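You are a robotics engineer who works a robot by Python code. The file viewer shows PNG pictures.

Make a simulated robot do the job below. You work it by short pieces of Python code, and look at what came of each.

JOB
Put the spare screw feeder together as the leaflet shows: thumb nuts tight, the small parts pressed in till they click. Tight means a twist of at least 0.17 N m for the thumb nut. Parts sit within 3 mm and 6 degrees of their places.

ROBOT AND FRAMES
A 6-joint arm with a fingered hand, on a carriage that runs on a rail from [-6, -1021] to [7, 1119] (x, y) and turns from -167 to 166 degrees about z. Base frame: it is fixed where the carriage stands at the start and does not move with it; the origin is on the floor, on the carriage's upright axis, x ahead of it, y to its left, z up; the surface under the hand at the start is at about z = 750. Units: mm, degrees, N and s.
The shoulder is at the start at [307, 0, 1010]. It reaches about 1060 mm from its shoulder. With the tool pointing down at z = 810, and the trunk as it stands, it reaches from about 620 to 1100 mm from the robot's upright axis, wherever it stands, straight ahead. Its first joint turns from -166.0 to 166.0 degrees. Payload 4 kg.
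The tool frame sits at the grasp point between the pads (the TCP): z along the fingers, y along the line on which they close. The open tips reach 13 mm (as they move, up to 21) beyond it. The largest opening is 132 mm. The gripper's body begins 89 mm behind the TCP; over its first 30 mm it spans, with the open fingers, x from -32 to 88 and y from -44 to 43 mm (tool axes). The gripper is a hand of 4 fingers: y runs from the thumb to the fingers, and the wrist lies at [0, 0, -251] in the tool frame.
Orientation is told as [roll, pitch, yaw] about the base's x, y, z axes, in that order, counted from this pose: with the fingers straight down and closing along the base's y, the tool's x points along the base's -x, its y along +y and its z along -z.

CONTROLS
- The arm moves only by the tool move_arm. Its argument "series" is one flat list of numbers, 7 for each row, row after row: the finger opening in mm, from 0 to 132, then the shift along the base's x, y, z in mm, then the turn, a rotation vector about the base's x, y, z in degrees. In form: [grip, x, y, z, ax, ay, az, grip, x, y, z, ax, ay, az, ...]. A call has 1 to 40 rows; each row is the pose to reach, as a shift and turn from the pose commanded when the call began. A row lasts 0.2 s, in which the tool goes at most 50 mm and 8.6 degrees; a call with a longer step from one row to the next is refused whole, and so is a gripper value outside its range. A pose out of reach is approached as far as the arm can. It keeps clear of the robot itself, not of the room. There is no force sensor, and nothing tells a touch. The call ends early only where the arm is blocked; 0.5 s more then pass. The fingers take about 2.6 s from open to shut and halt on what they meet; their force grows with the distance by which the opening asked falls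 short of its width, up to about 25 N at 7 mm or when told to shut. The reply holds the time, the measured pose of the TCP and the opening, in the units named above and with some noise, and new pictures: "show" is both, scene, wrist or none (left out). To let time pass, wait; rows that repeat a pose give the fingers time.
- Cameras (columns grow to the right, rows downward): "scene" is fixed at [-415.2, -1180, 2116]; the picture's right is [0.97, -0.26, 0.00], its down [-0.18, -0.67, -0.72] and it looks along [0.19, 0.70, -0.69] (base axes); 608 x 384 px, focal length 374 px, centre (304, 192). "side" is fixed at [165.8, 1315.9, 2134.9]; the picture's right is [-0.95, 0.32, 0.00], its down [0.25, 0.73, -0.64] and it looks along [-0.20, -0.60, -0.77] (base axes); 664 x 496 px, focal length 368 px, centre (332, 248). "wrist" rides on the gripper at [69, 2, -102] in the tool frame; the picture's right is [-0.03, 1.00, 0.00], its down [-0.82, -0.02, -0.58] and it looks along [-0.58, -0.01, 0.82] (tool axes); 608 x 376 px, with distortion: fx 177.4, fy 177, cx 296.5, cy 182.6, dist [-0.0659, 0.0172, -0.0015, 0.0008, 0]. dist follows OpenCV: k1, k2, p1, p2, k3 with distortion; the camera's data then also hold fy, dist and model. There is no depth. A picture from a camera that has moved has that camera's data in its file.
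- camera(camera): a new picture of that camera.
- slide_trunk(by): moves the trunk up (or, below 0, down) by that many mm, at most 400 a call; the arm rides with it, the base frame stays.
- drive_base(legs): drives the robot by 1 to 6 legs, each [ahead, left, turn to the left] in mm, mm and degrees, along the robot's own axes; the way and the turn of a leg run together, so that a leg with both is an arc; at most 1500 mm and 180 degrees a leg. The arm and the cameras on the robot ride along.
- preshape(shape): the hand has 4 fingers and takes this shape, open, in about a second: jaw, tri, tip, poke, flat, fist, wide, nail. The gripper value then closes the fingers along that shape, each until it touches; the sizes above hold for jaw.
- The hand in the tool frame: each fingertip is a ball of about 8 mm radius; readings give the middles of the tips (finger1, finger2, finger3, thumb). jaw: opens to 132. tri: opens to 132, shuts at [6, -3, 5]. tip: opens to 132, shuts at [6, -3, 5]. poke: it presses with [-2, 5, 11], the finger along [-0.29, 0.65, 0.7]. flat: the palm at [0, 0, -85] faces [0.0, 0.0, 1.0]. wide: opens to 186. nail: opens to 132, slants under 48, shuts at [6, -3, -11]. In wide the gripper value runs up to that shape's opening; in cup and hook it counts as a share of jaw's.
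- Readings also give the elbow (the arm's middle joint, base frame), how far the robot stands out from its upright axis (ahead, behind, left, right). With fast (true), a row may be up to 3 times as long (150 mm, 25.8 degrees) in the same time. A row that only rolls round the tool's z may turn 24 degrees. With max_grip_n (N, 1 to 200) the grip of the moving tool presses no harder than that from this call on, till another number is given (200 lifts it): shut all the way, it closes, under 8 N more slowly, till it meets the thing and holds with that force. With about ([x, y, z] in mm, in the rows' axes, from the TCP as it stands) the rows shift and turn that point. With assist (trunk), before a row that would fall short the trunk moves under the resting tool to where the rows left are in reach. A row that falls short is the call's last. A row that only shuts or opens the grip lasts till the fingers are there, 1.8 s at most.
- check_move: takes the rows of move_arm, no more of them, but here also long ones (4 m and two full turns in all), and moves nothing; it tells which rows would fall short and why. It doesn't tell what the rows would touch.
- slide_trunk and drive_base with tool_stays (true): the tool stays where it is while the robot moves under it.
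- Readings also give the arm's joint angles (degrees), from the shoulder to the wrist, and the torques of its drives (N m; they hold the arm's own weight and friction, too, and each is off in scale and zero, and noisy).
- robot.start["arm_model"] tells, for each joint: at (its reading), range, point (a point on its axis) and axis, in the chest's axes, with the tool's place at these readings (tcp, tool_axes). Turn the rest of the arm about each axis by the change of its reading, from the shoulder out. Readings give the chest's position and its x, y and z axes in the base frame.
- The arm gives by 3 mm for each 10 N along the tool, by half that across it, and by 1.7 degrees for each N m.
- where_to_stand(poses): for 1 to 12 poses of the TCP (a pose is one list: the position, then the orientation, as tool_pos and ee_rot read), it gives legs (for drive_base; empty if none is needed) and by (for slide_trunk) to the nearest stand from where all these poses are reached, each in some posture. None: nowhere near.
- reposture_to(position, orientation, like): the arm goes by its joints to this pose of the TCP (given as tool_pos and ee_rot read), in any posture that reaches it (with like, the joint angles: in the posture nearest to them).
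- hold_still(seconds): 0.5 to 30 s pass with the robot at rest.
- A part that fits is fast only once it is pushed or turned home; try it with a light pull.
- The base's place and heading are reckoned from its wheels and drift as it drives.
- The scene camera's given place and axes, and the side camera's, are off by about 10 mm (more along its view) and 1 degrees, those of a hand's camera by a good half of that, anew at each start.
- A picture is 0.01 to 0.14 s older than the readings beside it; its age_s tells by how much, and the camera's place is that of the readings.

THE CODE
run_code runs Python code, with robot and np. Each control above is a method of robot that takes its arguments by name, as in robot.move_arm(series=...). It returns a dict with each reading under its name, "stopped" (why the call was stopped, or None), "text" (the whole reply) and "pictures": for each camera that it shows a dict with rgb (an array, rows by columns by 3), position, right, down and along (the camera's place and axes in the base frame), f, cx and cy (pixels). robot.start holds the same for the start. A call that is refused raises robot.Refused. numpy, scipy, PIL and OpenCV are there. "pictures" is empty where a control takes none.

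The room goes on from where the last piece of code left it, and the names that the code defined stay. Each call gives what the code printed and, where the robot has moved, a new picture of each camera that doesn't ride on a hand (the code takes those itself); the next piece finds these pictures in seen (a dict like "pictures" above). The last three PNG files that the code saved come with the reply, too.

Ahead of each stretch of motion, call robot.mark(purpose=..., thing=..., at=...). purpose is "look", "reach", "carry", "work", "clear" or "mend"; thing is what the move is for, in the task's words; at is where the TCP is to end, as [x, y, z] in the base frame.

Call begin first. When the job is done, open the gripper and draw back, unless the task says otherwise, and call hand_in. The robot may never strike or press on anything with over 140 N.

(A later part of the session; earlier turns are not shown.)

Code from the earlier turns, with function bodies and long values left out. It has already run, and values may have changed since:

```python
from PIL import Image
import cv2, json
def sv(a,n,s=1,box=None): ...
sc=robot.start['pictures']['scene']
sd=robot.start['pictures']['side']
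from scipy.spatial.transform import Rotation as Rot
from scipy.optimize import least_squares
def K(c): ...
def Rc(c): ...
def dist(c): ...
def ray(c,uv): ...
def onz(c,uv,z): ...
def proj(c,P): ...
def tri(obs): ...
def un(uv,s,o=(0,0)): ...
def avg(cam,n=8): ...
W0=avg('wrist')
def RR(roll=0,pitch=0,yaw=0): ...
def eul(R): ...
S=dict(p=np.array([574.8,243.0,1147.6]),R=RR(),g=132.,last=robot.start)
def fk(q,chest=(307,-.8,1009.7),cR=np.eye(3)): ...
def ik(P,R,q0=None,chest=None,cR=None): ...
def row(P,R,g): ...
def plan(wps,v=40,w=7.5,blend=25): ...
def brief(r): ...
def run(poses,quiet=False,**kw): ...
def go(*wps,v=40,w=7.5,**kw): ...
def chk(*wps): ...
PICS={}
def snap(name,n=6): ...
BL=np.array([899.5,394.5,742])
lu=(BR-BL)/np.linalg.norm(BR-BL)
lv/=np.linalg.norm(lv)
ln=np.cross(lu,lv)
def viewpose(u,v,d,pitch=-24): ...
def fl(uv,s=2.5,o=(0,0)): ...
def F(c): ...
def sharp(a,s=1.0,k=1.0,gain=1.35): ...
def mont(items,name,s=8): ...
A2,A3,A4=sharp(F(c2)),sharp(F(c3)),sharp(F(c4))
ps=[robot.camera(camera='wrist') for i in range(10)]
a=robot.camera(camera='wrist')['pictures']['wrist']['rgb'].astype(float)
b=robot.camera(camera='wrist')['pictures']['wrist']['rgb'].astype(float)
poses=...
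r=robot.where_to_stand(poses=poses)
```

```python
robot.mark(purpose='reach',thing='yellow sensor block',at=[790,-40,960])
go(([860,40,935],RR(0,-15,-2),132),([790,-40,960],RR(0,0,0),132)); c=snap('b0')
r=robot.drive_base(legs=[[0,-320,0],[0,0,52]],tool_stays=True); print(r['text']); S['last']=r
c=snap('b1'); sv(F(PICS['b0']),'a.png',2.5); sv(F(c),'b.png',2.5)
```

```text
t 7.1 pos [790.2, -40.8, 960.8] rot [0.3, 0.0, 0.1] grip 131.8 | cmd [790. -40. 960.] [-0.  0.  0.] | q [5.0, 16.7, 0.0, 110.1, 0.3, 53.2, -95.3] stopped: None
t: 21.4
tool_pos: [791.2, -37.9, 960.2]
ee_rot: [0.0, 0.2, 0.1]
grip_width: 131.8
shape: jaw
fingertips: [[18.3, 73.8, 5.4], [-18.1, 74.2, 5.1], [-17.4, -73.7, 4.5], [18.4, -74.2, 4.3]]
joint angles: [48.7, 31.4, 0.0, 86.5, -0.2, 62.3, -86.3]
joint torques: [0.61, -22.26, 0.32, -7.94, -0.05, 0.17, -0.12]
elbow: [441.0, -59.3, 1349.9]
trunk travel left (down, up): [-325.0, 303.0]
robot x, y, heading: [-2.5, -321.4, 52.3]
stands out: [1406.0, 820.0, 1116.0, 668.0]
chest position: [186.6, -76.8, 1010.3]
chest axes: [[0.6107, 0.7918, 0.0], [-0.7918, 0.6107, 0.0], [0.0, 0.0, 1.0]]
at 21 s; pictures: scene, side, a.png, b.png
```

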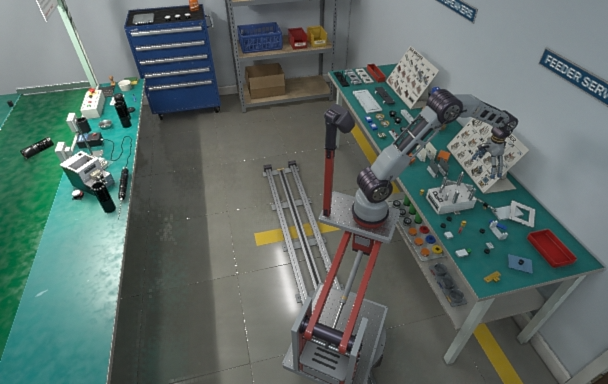

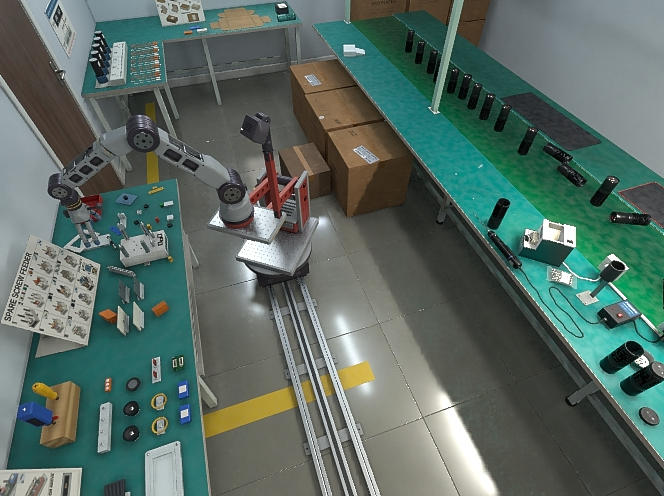

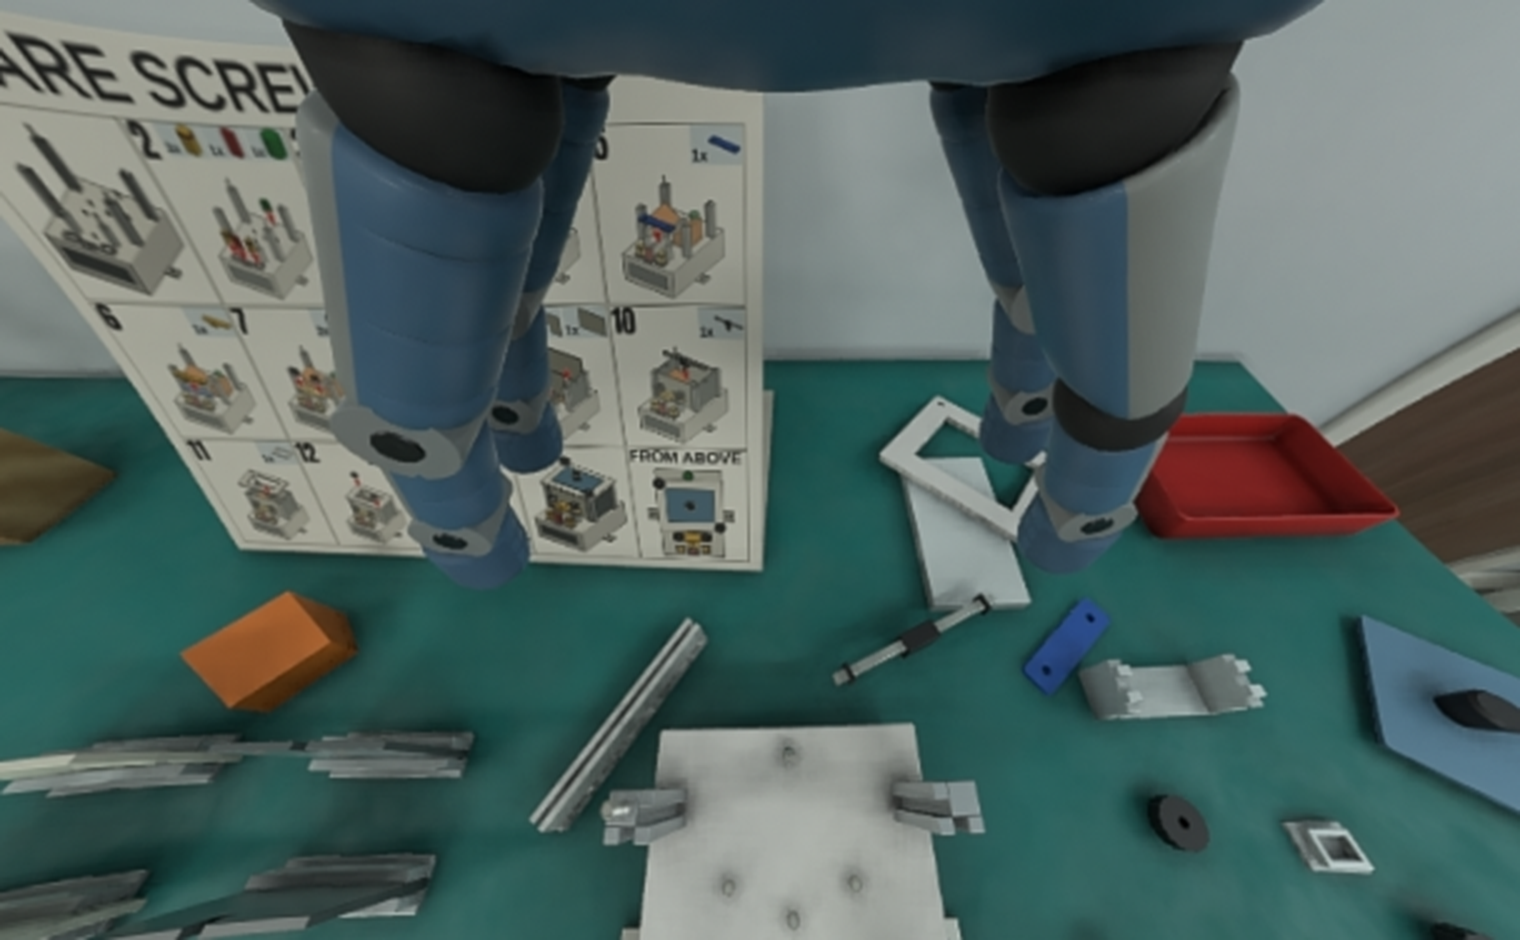

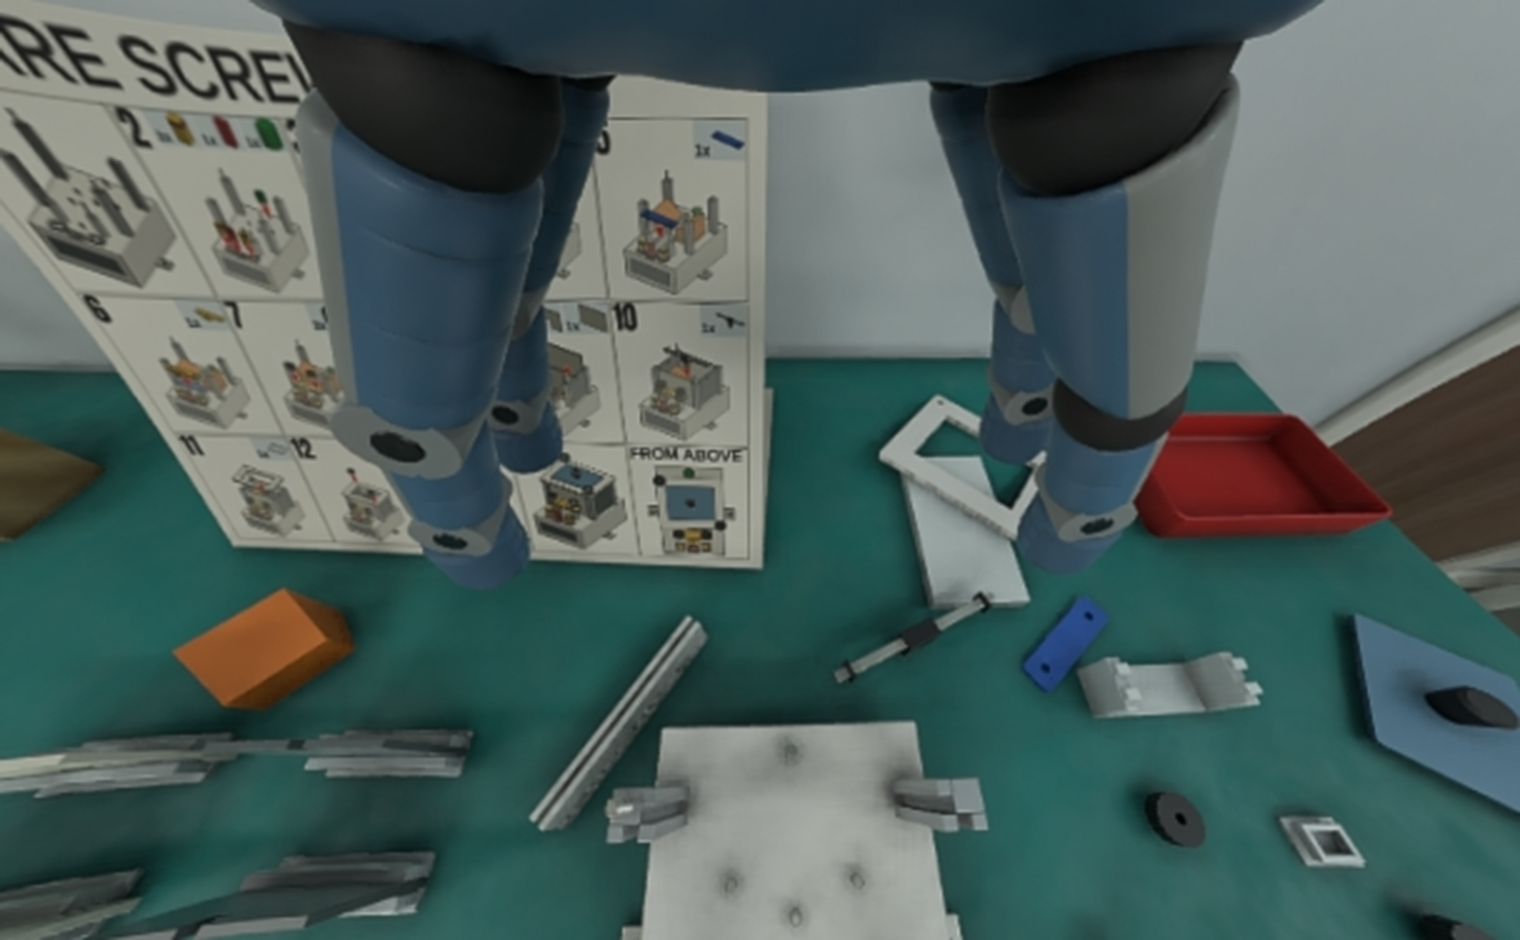

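```python
P_=PICS
def ft(*obs,s=2.5): return tri([(PICS[n],fl(uv,s)) for n,uv in obs])
print('rear stud top',ft(('a1',(1259,553)),('b0',(617,808))))
print('rear L corner',ft(('a1',(1122,579)),('b0',(662,731))))
print('rear R corner',ft(('a1',(1284,573)),('b0',(912,724))))
print('peg',ft(('a1',(1232,662)),('b0',(728,885))))
print('nut',ft(('a1',(1495,660)),('b0',(1184,822))))
print('blue hole',ft(('a1',(1318,569)),('b0',(1046,670))))
for n in('b0','b1'):
    c=PICS[n];print(n,c['position'],Rc(c).ravel()*100)
sv(F(W0),'a.png',6,(375,160,608,330))
```

```text
rear stud top (array([716.84,  11.8 , 894.34]), [0.2, 0.2])
rear L corner (array([747.29,  19.73, 811.42]), [0.5, 0.5])
rear R corner (array([ 746.45, -106.28,  811.43]), [0.4, 0.4])
peg (array([686.35, -16.1 , 814.88]), [0.4, 0.4])
nut (array([ 696.9 , -261.57,  763.52]), [0.4, 0.4])
blue hole (array([ 778.69, -218.17,  754.91]), [2.0, 2.0])
b0 [ 721.8  -38.4 1060.7] [  2.29  99.97   0.4   81.56  -2.1   57.82  57.81  -1.   -81.59]
b1 [ 721.7  -36.  1061.3] [  2.6   99.97  -0.29  81.83  -1.97  57.44  57.41  -1.73 -81.86]
at 21 s; pictures: a.png
```

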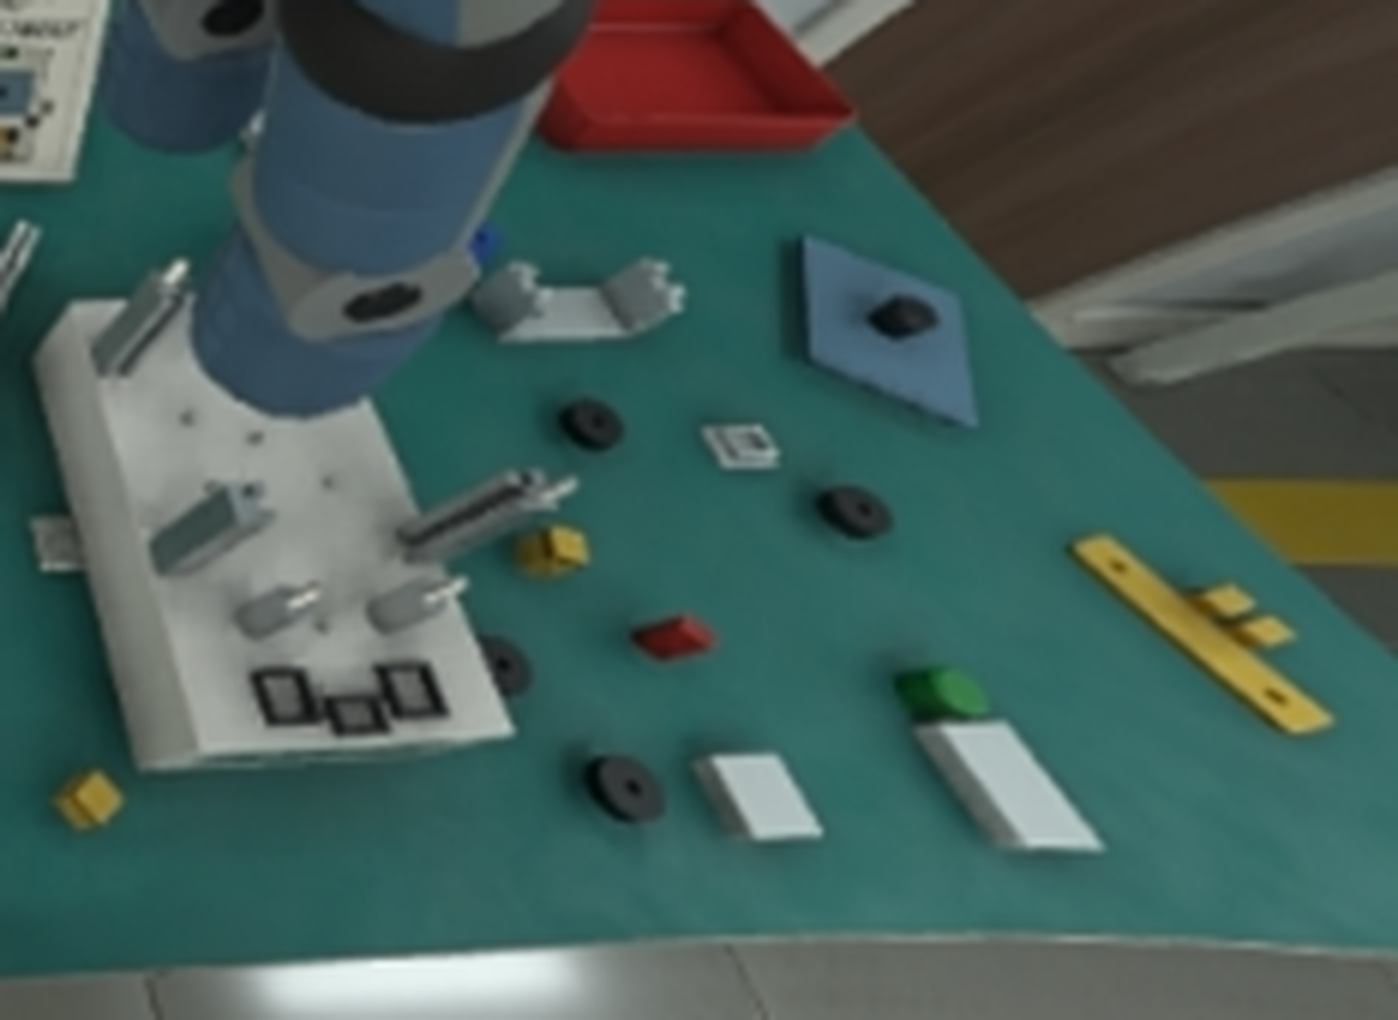

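```python
robot.mark(purpose='reach',thing='yellow sensor block',at=[560,20,890])
go(([705,-42,930],RR(),110)); snap('b2')
go(([625,-35,922],RR(),90)); snap('b3')
sv(F(PICS['b2']),'a.png',2.5); sv(F(PICS['b3']),'b.png',2.5)
for n in('b1','b2','b3'):
    c=PICS[n];print(n,c['position']-c['cmd'][1]@np.array([69,2.1,-101.5])-c['cmd'][0],c['tp']-c['cmd'][0])
print(S['last']['fingertips'])
```

```text
t 22.5 pos [704.4, -39.8, 929.1] rot [-0.1, 0.1, 0.2] grip 111.9 | cmd [705. -42. 930.] [0. 0. 0.] | q [48.2, 23.0, 0.0, 105.8, -0.2, 51.3, -85.8] stopped: None
t 23.7 pos [624.5, -35.7, 919.7] rot [-0.1, 0.1, 0.1] grip 85.3 | cmd [625. -35. 922.] [0. 0. 0.] | q [46.9, 14.8, 0.0, 120.2, -0.2, 45.1, -84.4] stopped: None
b1 [ 0.7  1.9 -0.2] [1.2 2.1 0.2]
b2 [ 1.4  2.4 -0.7] [-0.6  2.2 -0.9]
b3 [ 1.8  0.2 -0.8] [-0.5 -0.7 -2.3]
[[18.2, 52.3, 5.3], [-18.1, 52.1, 5.3], [-18.7, -51.9, 5.4], [17.3, -53.6, 4.7]]
at 24 s; pictures: scene, side, a.png, b.png
```

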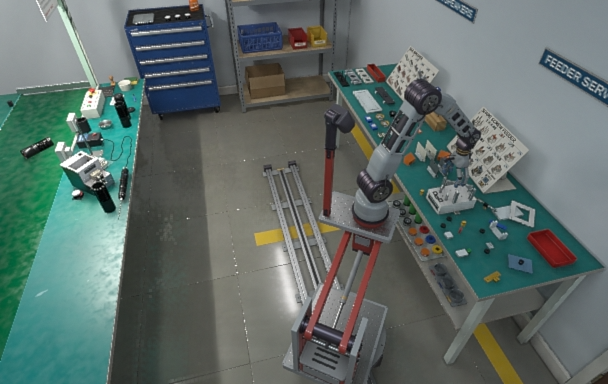

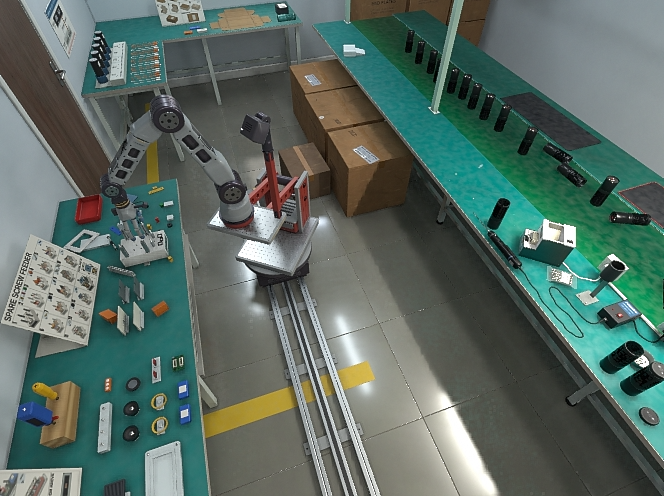

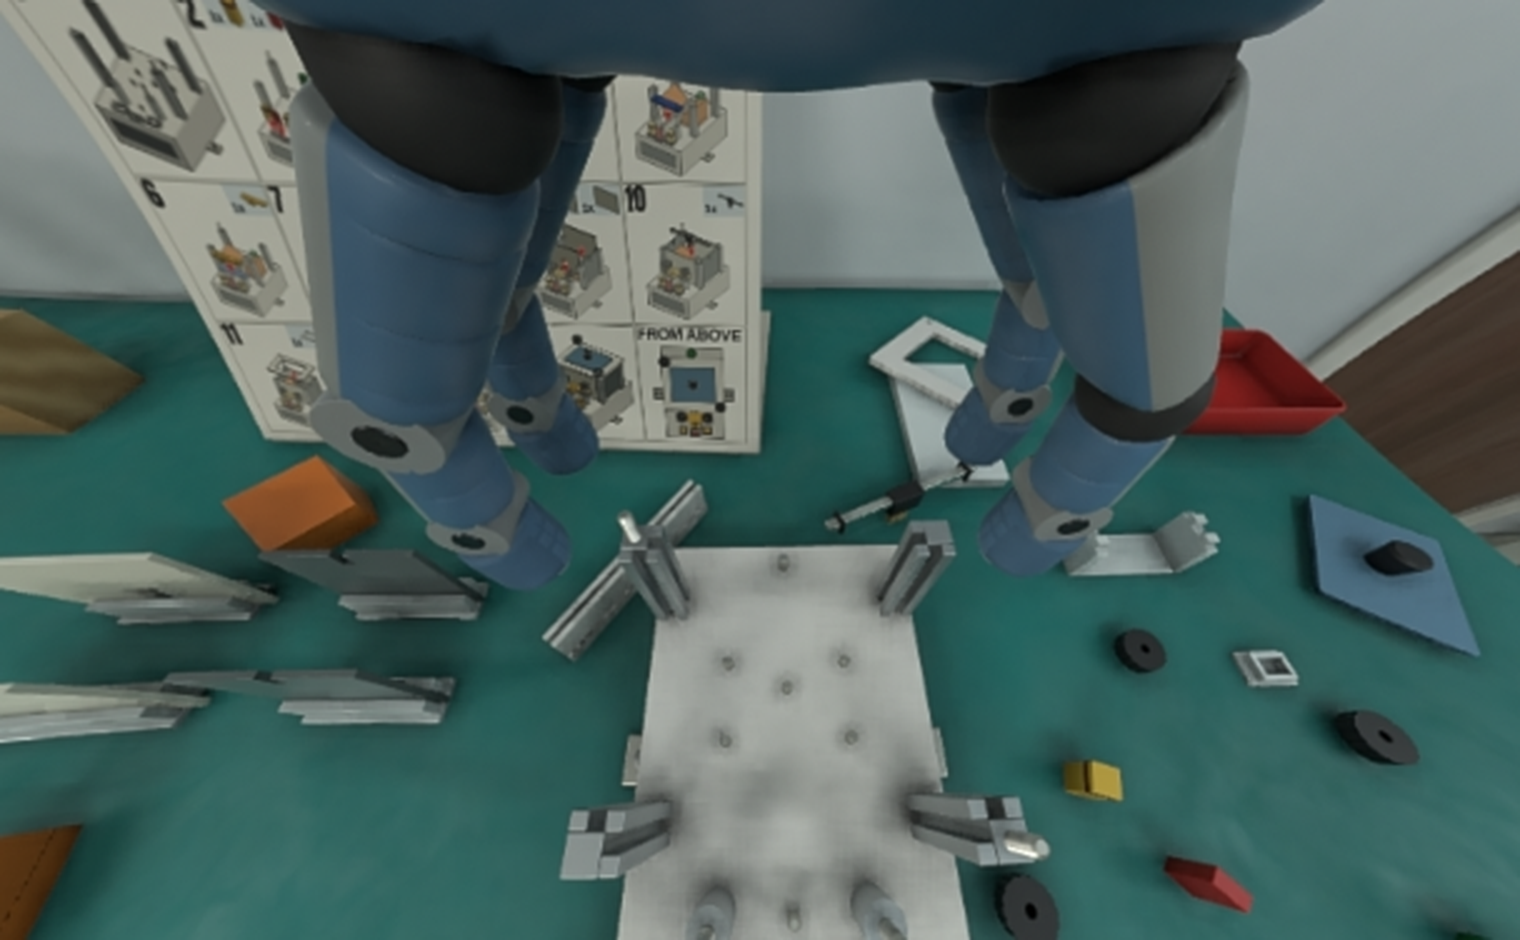

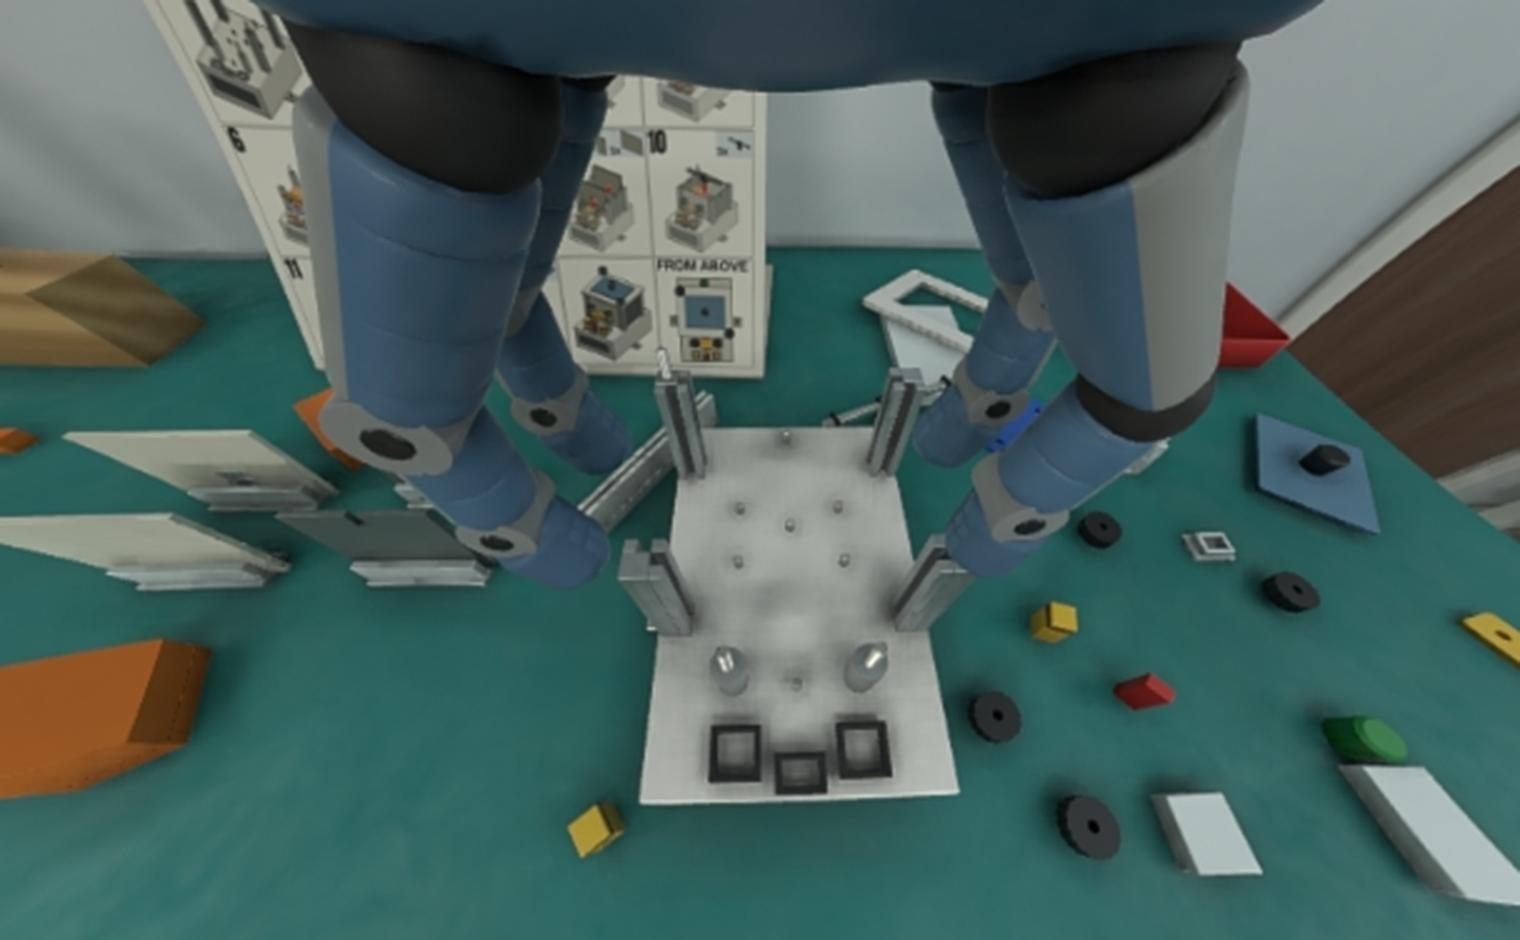

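```python
from scipy.sparse import lil_matrix
for n,c in PICS.items():
    c['pos0']=np.array(c['position']).copy(); c['R0']=Rc(c).copy(); c['grp']=0 if n in('start','a1','L1','L2','L3','b0') else 1
def rect(c,O,U,V,nu,nv,res,interp=cv2.INTER_CUBIC,img=None):
    g=np.array(O,float)+np.arange(nu)[None,:,None]*res*np.array(U)+np.arange(nv)[:,None,None]*res*np.array(V)
    G=g.reshape(-1,3); uv=proj(c,G); Q=(G-c['position'])@Rc(c).T
    bad=(Q[:,2]<1)|(np.hypot(Q[:,0],Q[:,1])>2.4*Q[:,2]); uv[bad]=-100
    m=uv.reshape(nv,nu,2).astype(np.float32)
    return cv2.remap(c['rgb'] if img is None else img,m[...,0],m[...,1],interp),m
def handmask(c):
    m=np.ones((376,608),np.uint8)*255
    k=1 if c['g']<125 else 0
    polys=[[(230,0),(1340,0),(1260,110),(280,110)],[(280,60),(620,60),(575,330),(575+70*k,420),(575+70*k,480),(540+80*k,600),(440,600),(320,450)],[(920,60),(1260,60),(1225,400),(1140,580),(1010-75*k,590),(970-70*k,460),(980-30*k,330)]]
    for p_ in polys: cv2.fillPoly(m,[np.array([fl(q) for q in p_]).round().astype(np.int32)],0)
    m[:3]=0;m[-3:]=0;m[:,:25]=0;m[:,-25:]=0
    return m
def hp(im,s):
    g=cv2.cvtColor(im,cv2.COLOR_RGB2GRAY).astype(np.float32)+5; g=np.log(g); return cv2.GaussianBlur(g,(0,0),.8)-cv2.GaussianBlur(g,(0,0),s)
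def match(na,nb,O,U,V,nu,nv,res,half=12,search=8,thr=.85,maxn=150,regionmask=None,minstd=.02):
    ca,cb=PICS[na],PICS[nb]
    A,ma=rect(ca,O,U,V,nu,nv,res);B,mb=rect(cb,O,U,V,nu,nv,res)
    ka=rect(ca,O,U,V,nu,nv,res,cv2.INTER_NEAREST,ca.get('mask',handmask(ca)))[0];kb=rect(cb,O,U,V,nu,nv,res,cv2.INTER_NEAREST,cb.get('mask',handmask(cb)))[0]
    k=np.minimum(ka,kb)
    if regionmask is not None:k=np.minimum(k,regionmask)
    e=half+search+1;k=cv2.erode(k,np.ones((2*half+1,2*half+1),np.uint8)); k[:e]=0;k[-e:]=0;k[:,:e]=0;k[:,-e:]=0
    if k.max()==0:return []
    a,b=hp(A,5),hp(B,5); pts=cv2.goodFeaturesToTrack(a,maxn,.002,half,mask=k,blockSize=half+1); out=[]
    if pts is None:return []
    for x,y in pts[:,0].astype(int):
        t=a[y-half:y+half+1,x-half:x+half+1]
        if t.std()<minstd:continue
        s=cv2.matchTemplate(b[y-half-search:y+half+search+1,x-half-search:x+half+search+1],t,cv2.TM_CCOEFF_NORMED)
        j,i=np.unravel_index(s.argmax(),s.shape)
        if s[j,i]<thr or min(i,j)==0 or max(i,j)==2*search:continue
        H=np.array([[s[j,i+1]-2*s[j,i]+s[j,i-1],(s[j+1,i+1]-s[j+1,i-1]-s[j-1,i+1]+s[j-1,i-1])/4],[0,s[j+1,i]-2*s[j,i]+s[j-1,i]]]);H[1,0]=H[0,1]
        ev=np.linalg.eigvalsh(H)
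        if ev.max()>-.008 or ev.max()/ev.min()<.15:continue
        d=-np.linalg.solve(H,[(s[j,i+1]-s[j,i-1])/2,(s[j+1,i]-s[j-1,i])/2])+[i-search,j-search]
        Pa=np.array(O)+res*(x*np.array(U)+y*np.array(V));Pb=Pa+res*(d[0]*np.array(U)+d[1]*np.array(V))
        out.append((na,nb,proj(ca,Pa)[0],proj(cb,Pb)[0]))
    return out
LO=BL+ln*25.5+lv*305+lu*5
import itertools
M_leaf=[]
for na,nb in itertools.combinations(PICS,2):
    m=match(na,nb,LO,lu,-lv,420,300,1.,half=14,search=14 if 'start' in(na,nb) else 8,thr=.8,maxn=40)
    M_leaf+=m; print(na,nb,len(m),end='; ')
M_tab=[]
tn=['start','a1','b0','b1','b2','b3']
for na,nb in itertools.combinations(tn,2):
    m=match(na,nb,[480,-560,752],np.array([0,1.,0]),np.array([1.,0,0]),900,380,1.,half=14,search=8,thr=.85,maxn=60,minstd=.004)
    M_tab+=m; print(na,nb,len(m),end='; ')
a=rect(PICS['b3'],[860,200,752],[0,-1,0],[-1,0,0],700,380,1.)[0];b=rect(PICS['b2'],[860,200,752],[0,-1,0],[-1,0,0],700,380,1.)[0]
sv(np.clip(np.vstack([hp(a,5),hp(b,5)])*2500+128,0,255).astype(np.uint8),'a.png',1.5)
```

```text
start a1 39; start L1 37; start L2 36; start L3 33; start b0 38; start b1 40; start b2 36; start b3 26; a1 L1 40; a1 L2 40; a1 L3 40; a1 b0 34; a1 b1 33; a1 b2 22; a1 b3 3; L1 L2 33; L1 L3 40; L1 b0 29; L1 b1 28; L1 b2 16; L1 b3 7; L2 L3 37; L2 b0 28; L2 b1 28; L2 b2 21; L2 b3 21; L3 b0 37; L3 b1 38; L3 b2 23; L3 b3 32; b0 b1 40; b0 b2 40; b0 b3 22; b1 b2 39; b1 b3 23; b2 b3 17; start a1 9; start b0 3; start b1 2; start b2 5; start b3 13; a1 b0 1; a1 b1 1; a1 b2 1; a1 b3 0; b0 b1 43; b0 b2 3; b0 b3 2; b1 b2 3; b1 b3 2; b2 b3 6;
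at 24 s; pictures: a.png
```

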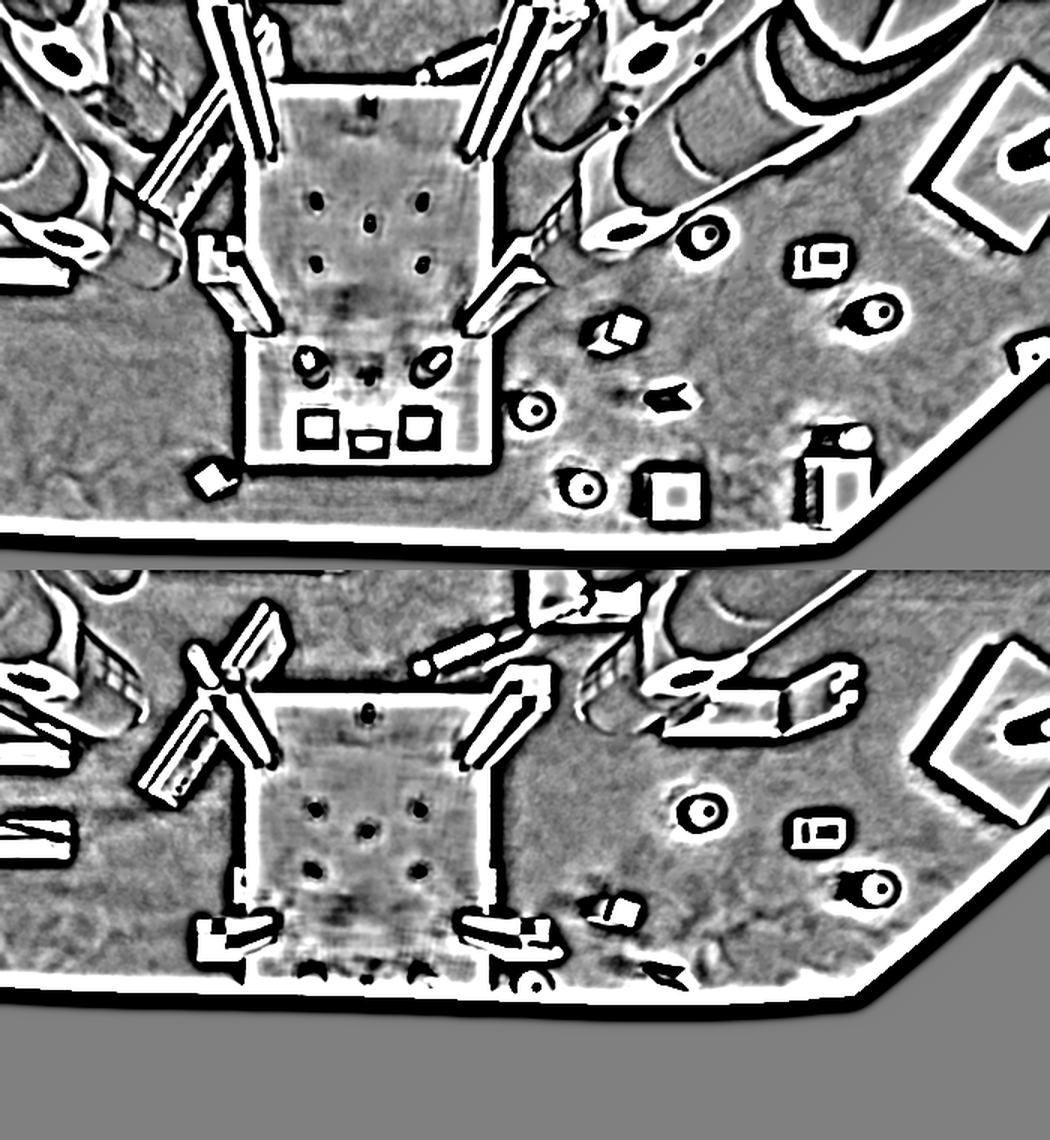

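```python
def norm_pts(c,uv):
    n=cv2.undistortPointsIter(np.array(uv,float).reshape(-1,1,2),K(c),dist(c),None,None,(3,100,1e-10))[:,0]; return np.c_[n,np.ones(len(n))]
# nominal mount from data
RM=Rot.from_matrix(np.array([c['tR'].T@c['R0'].T for c in PICS.values()])).mean().as_matrix()  # cam->tool
TM=np.mean([c['tR'].T@(c['pos0']-c['tp']) for c in PICS.values()],0); print(RM,TM)
names=list(PICS)
grp={}
for na,nb,a,b in M_leaf: grp.setdefault((na,nb),[]).append((a,b))
GL={k:(norm_pts(PICS[k[0]],[x[0] for x in v]),norm_pts(PICS[k[1]],[x[1] for x in v])) for k,v in grp.items()}
def campose(c,mt,mr,dr,e=np.zeros(6)):
    R=c['R0'].T; p=c['pos0']+R@RM.T@mt; R=R@RM.T@Rot.from_rotvec(np.radians(mr)).as_matrix()@RM
    p=p+e[:3]; R=Rot.from_rotvec(np.radians(e[3:])).as_matrix()@R
    if c['grp']==0:
        Z=Rot.from_rotvec([0,0,np.radians(dr[2])]).as_matrix(); o=np.array([700,0,0]); p=Z@(p-o)+o+[dr[0],dr[1],0]; R=Z@R
    return p,R
def resid(x,sp,sr):
    mt,mr,dr,pl=x[:3],x[3:6],x[6:9],x[9:12]; E=x[12:].reshape(-1,6)
    C={n:campose(PICS[n],mt,mr,dr,E[i]) for i,n in enumerate(names)}
    n_=ln+pl[0]/100*lu+pl[1]/100*lv; O=LO+lu*200-lv*150+ln*pl[2]; out=[]
    for (na,nb),(a,b) in GL.items():
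        pa,Ra=C[na];pb,Rb=C[nb]; d=a@Ra.T; P=pa+d*(((O-pa)@n_)/(d@n_))[:,None]; Q=(P-pb)@Rb
        d2=b@Rb.T; P2=pb+d2*(((O-pb)@n_)/(d2@n_))[:,None]; Q2=(P2-pa)@Ra
        r1=(Q[:,:2]/Q[:,2:]-b[:,:2])*177; r2=(Q2[:,:2]/Q2[:,2:]-a[:,:2])*177
        out.append((r1 if np.abs(Q[:,2]).mean()>np.abs(Q2[:,2]).mean() else r2).ravel()/.25)
    return np.r_[np.concatenate(out),mt/6,mr/.6,dr/[4,4,.4],(E[:,:3]/sp).ravel(),(E[:,3:]/sr).ravel()]
for sp,sr in((.01,.002),(.5,.1)):
    s=least_squares(resid,np.zeros(12+6*len(names)),args=(sp,sr),loss='soft_l1')
    n=sum(len(a) for a,b in GL.values())*2
    print('med abs px',np.median(np.abs(s.fun[:n]))*.25,s.x[:12]); print(np.sqrt(np.diag(np.linalg.inv(s.jac.T@s.jac)))[:12]); print(s.x[12:].reshape(-1,6))
```

```text
[[-0.03 -0.82 -0.58]
 [ 1.   -0.02 -0.01]
 [ 0.   -0.58  0.82]] [  68.59    2.31 -101.42]
med abs px 0.06988919533715404 [ -0.09  92.15 -15.03   0.4    0.56   0.06   0.51  -0.14  -0.02  -0.29  -0.9   13.54]
[ 0.56 15.86  2.15  0.02  0.04  0.02  0.11  0.11  0.02  0.03  0.07  1.6 ]
[[ 0.    0.    0.    0.   -0.09  0.  ]
 [-0.    0.01 -0.01  0.    0.07  0.01]
 [-0.45 -0.88  0.   -0.    0.   -0.  ]
 [ 0.4   0.    0.33  0.   -0.    0.  ]
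 [-0.    0.29 -1.42  0.    0.   -0.  ]
 [-0.   -0.05  0.02  0.12 -0.   -0.  ]
 [-0.01  0.02 -0.01 -0.    0.01  0.01]
 [ 0.01 -0.    0.   -0.   -0.   -0.  ]
 [-0.   -0.01 -0.   -0.    0.   -0.  ]]
med abs px 0.03827717807881184 [ 1.22  0.31 -0.12  0.4   0.34  0.04  0.39 -0.41 -0.   -0.21 -1.23  2.08]
[2.48 5.95 2.3  0.11 0.19 0.11 0.6  0.53 0.08 0.17 0.34 2.71]
[[-0.08  0.1   0.25 -0.02 -0.02  0.02]
 [ 0.36  0.01 -0.59 -0.03  0.06  0.06]
 [-0.36 -0.68  0.1  -0.   -0.03  0.01]
 [ 0.36  0.07  0.83  0.05  0.01  0.02]
 [-0.09  0.69 -1.16  0.02 -0.01 -0.04]
 [-0.13 -0.19  1.04  0.12  0.03 -0.03]
 [ 0.4   0.05 -0.16 -0.01 -0.    0.03]
 [-0.11  0.12 -0.28 -0.06 -0.07 -0.03]
 [-0.23 -0.17  0.03 -0.04  0.04 -0.01]]
at 24 s; pictures: none, as the robot has not moved
```

```python
from PIL import ImageDraw
CAL=dict(mt=s.x[:3].copy(),mr=s.x[3:6].copy(),dr=s.x[6:9].copy())
def setpose(c,p,R): c['position']=p;c['right'],c['down'],c['along']=R[:,0],R[:,1],R[:,2]
for i,n in enumerate(names): setpose(PICS[n],*campose(PICS[n],CAL['mt'],CAL['mr'],CAL['dr'],s.x[12:].reshape(-1,6)[i]))
def ortho(c,cx,cy,z,hx,hy,res=.2,grid=10,sh=True,gain=1.2,pts=None):
    """up=+x, left=+y"""
    c=PICS[c] if isinstance(c,str) else c
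    nu,nv=int(2*hy/res),int(2*hx/res); img=sharp(c['rgb'],1,.7,gain) if sh else c['rgb']
    A=rect(c,[cx+hx,cy+hy,z],[0,-1,0],[-1,0,0],nu,nv,res,img=img)[0]; im=Image.fromarray(A); d=ImageDraw.Draw(im,'RGBA')
    if grid:
        for x in np.arange(np.ceil((cx-hx)/grid)*grid,cx+hx,grid):
            v=(cx+hx-x)/res; d.line([(0,v),(nu,v)],fill=(255,255,0,60)); d.text((2,v-11),'%g'%x,fill=(255,255,0,255))
        for y in np.arange(np.ceil((cy-hy)/grid)*grid,cy+hy,grid):
            u=(cy+hy-y)/res; d.line([(u,0),(u,nv)],fill=(255,255,0,60)); d.text((u+2,2),'%g'%y,fill=(255,255,0,255))
    for q in(pts if pts is not None else []):
        u,v=(cy+hy-q[1])/res,(cx+hx-q[0])/res; d.line([(u-4,v),(u+4,v)],fill=(255,0,255,255));d.line([(u,v-4),(u,v+4)],fill=(255,0,255,255))
    return im
def cat(ims,name,vert=False):
    if vert:
        o=Image.new('RGB',(max(i.width for i in ims),sum(i.height+4 for i in ims)));x=0
        for i in ims:o.paste(i,(0,x));x+=i.height+4
    else:
        o=Image.new('RGB',(sum(i.width+4 for i in ims),max(i.height for i in ims)));x=0
        for i in ims:o.paste(i,(x,0));x+=i.width+4
    if name:o.save(name)
    return o
cat([ortho('b3',652,-43,810,105,72),ortho('b2',652,-43,810,105,72)],'a.png')
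sv(sharp(F(PICS['b3']),1,.7,1.15),'b.png',7,(230,130,410,330))
sv(sharp(F(PICS['b2']),1,.7,1.15),'c.png',7,(215,195,425,376))
```

```text
at 24 s; pictures: a.png, b.png, c.png
```

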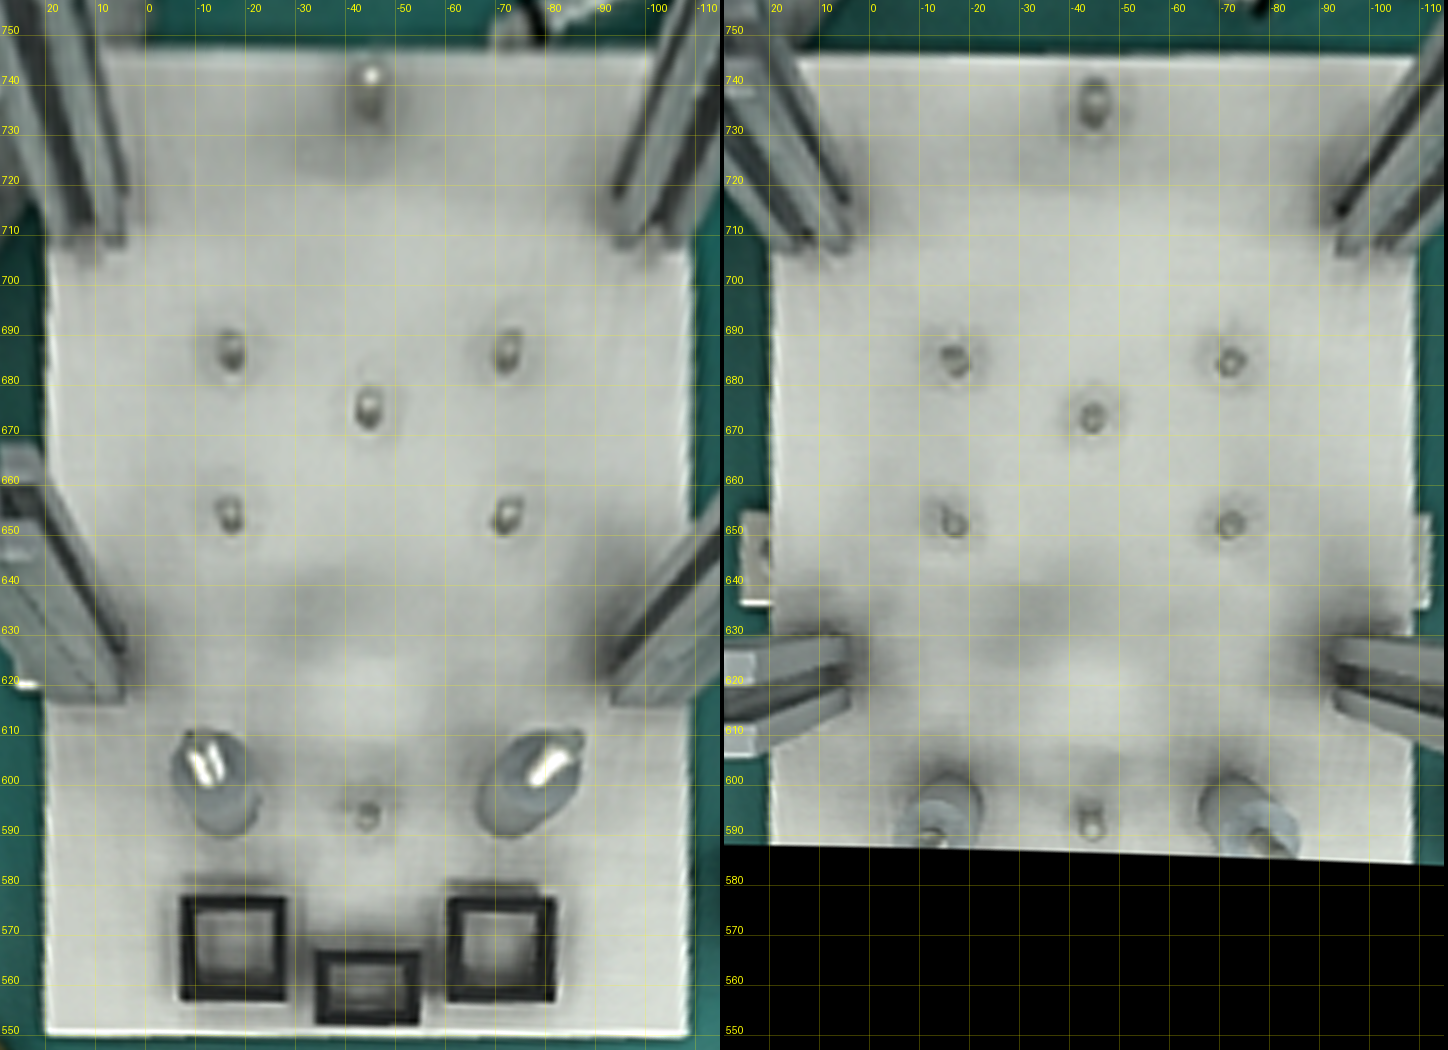

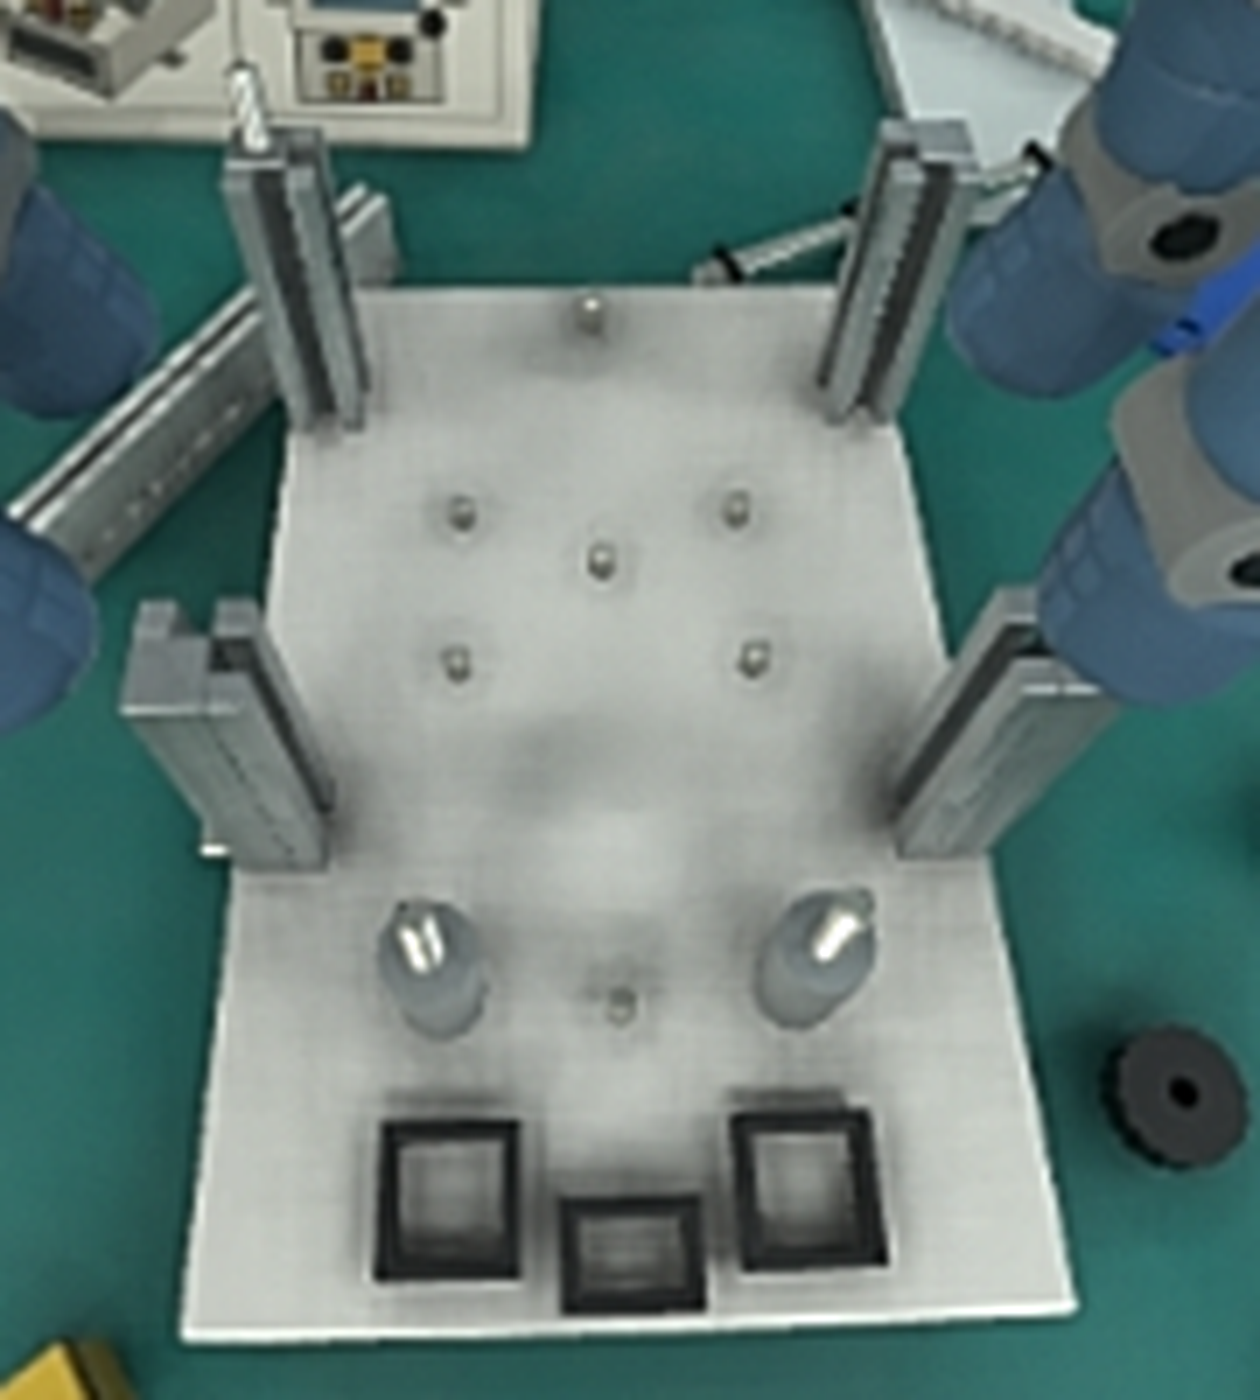

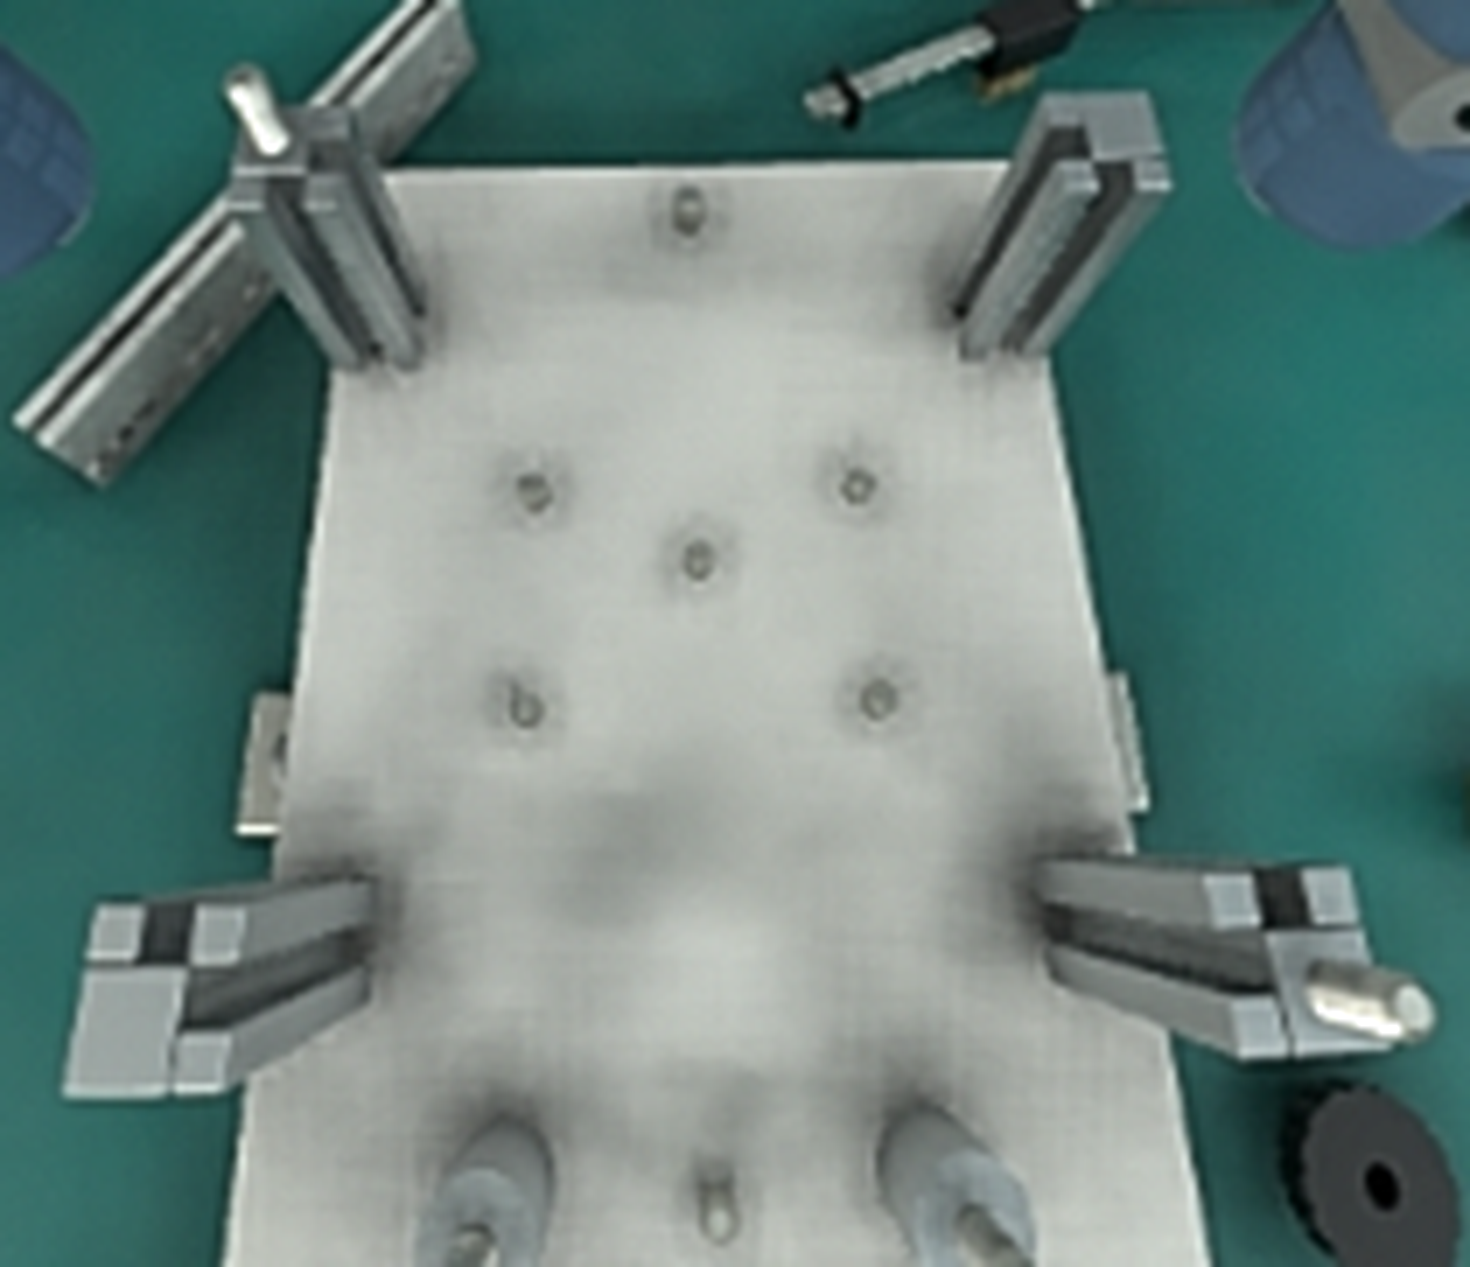

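```python
def T3(uv): return (PICS['b3'],fl(uv,7,(230,130)))
def T2(uv): return (PICS['b2'],fl(uv,7,(215,195)))
print('FL post top',tri([T3((125,712)),T2((65,1097))]))
print('FL post top2',tri([T3((257,600)),T2((248,906))]))
print('RR post top',tri([T3((966,121)),T2((1149,91))]))
print('RL stud top',tri([T3((241,74)),T2((241,80))]))
print('standoff',tri([T3((407,910)),(PICS['start'],fl((310,592),6,(375,160)))]))
print('standoffR',tri([T3((862,900)),(PICS['start'],fl((460,585),6,(375,160)))]))
cat([ortho('b2',623,10,876,14,14,.08,5),ortho('b2',623,-99,876,14,14,.08,5),ortho('b2',714,10,876,14,14,.08,5),ortho('b2',714,-99,876,14,14,.08,5)],'a.png')
cat([ortho('b3',623,10,876,14,14,.08,5),ortho('b3',623,-99,876,14,14,.08,5),ortho('b1',714,10,876,14,14,.08,5),ortho('b1',714,-99,876,14,14,.08,5)],'b.png')
cat([ortho('b3',600,-120,765,100,200,.3,20),ortho('start',600,-120,765,100,200,.3,20)],'c.png',True)
```

```text
FL post top (array([615.34,  17.69, 882.07]), [0.1, 0.1])
FL post top2 (array([629.92,   3.05, 882.64]), [0.1, 0.1])
RR post top (array([ 720.18, -107.25,  881.91]), [0.2, 0.2])
RL stud top (array([715.74,  13.4 , 896.45]), [0.1, 0.1])
standoff (array([596.48, -14.95, 858.83]), [0.9, 0.9])
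standoffR (array([596.02, -73.34, 859.74]), [0.8, 0.8])
at 24 s; pictures: a.png, b.png, c.png
```

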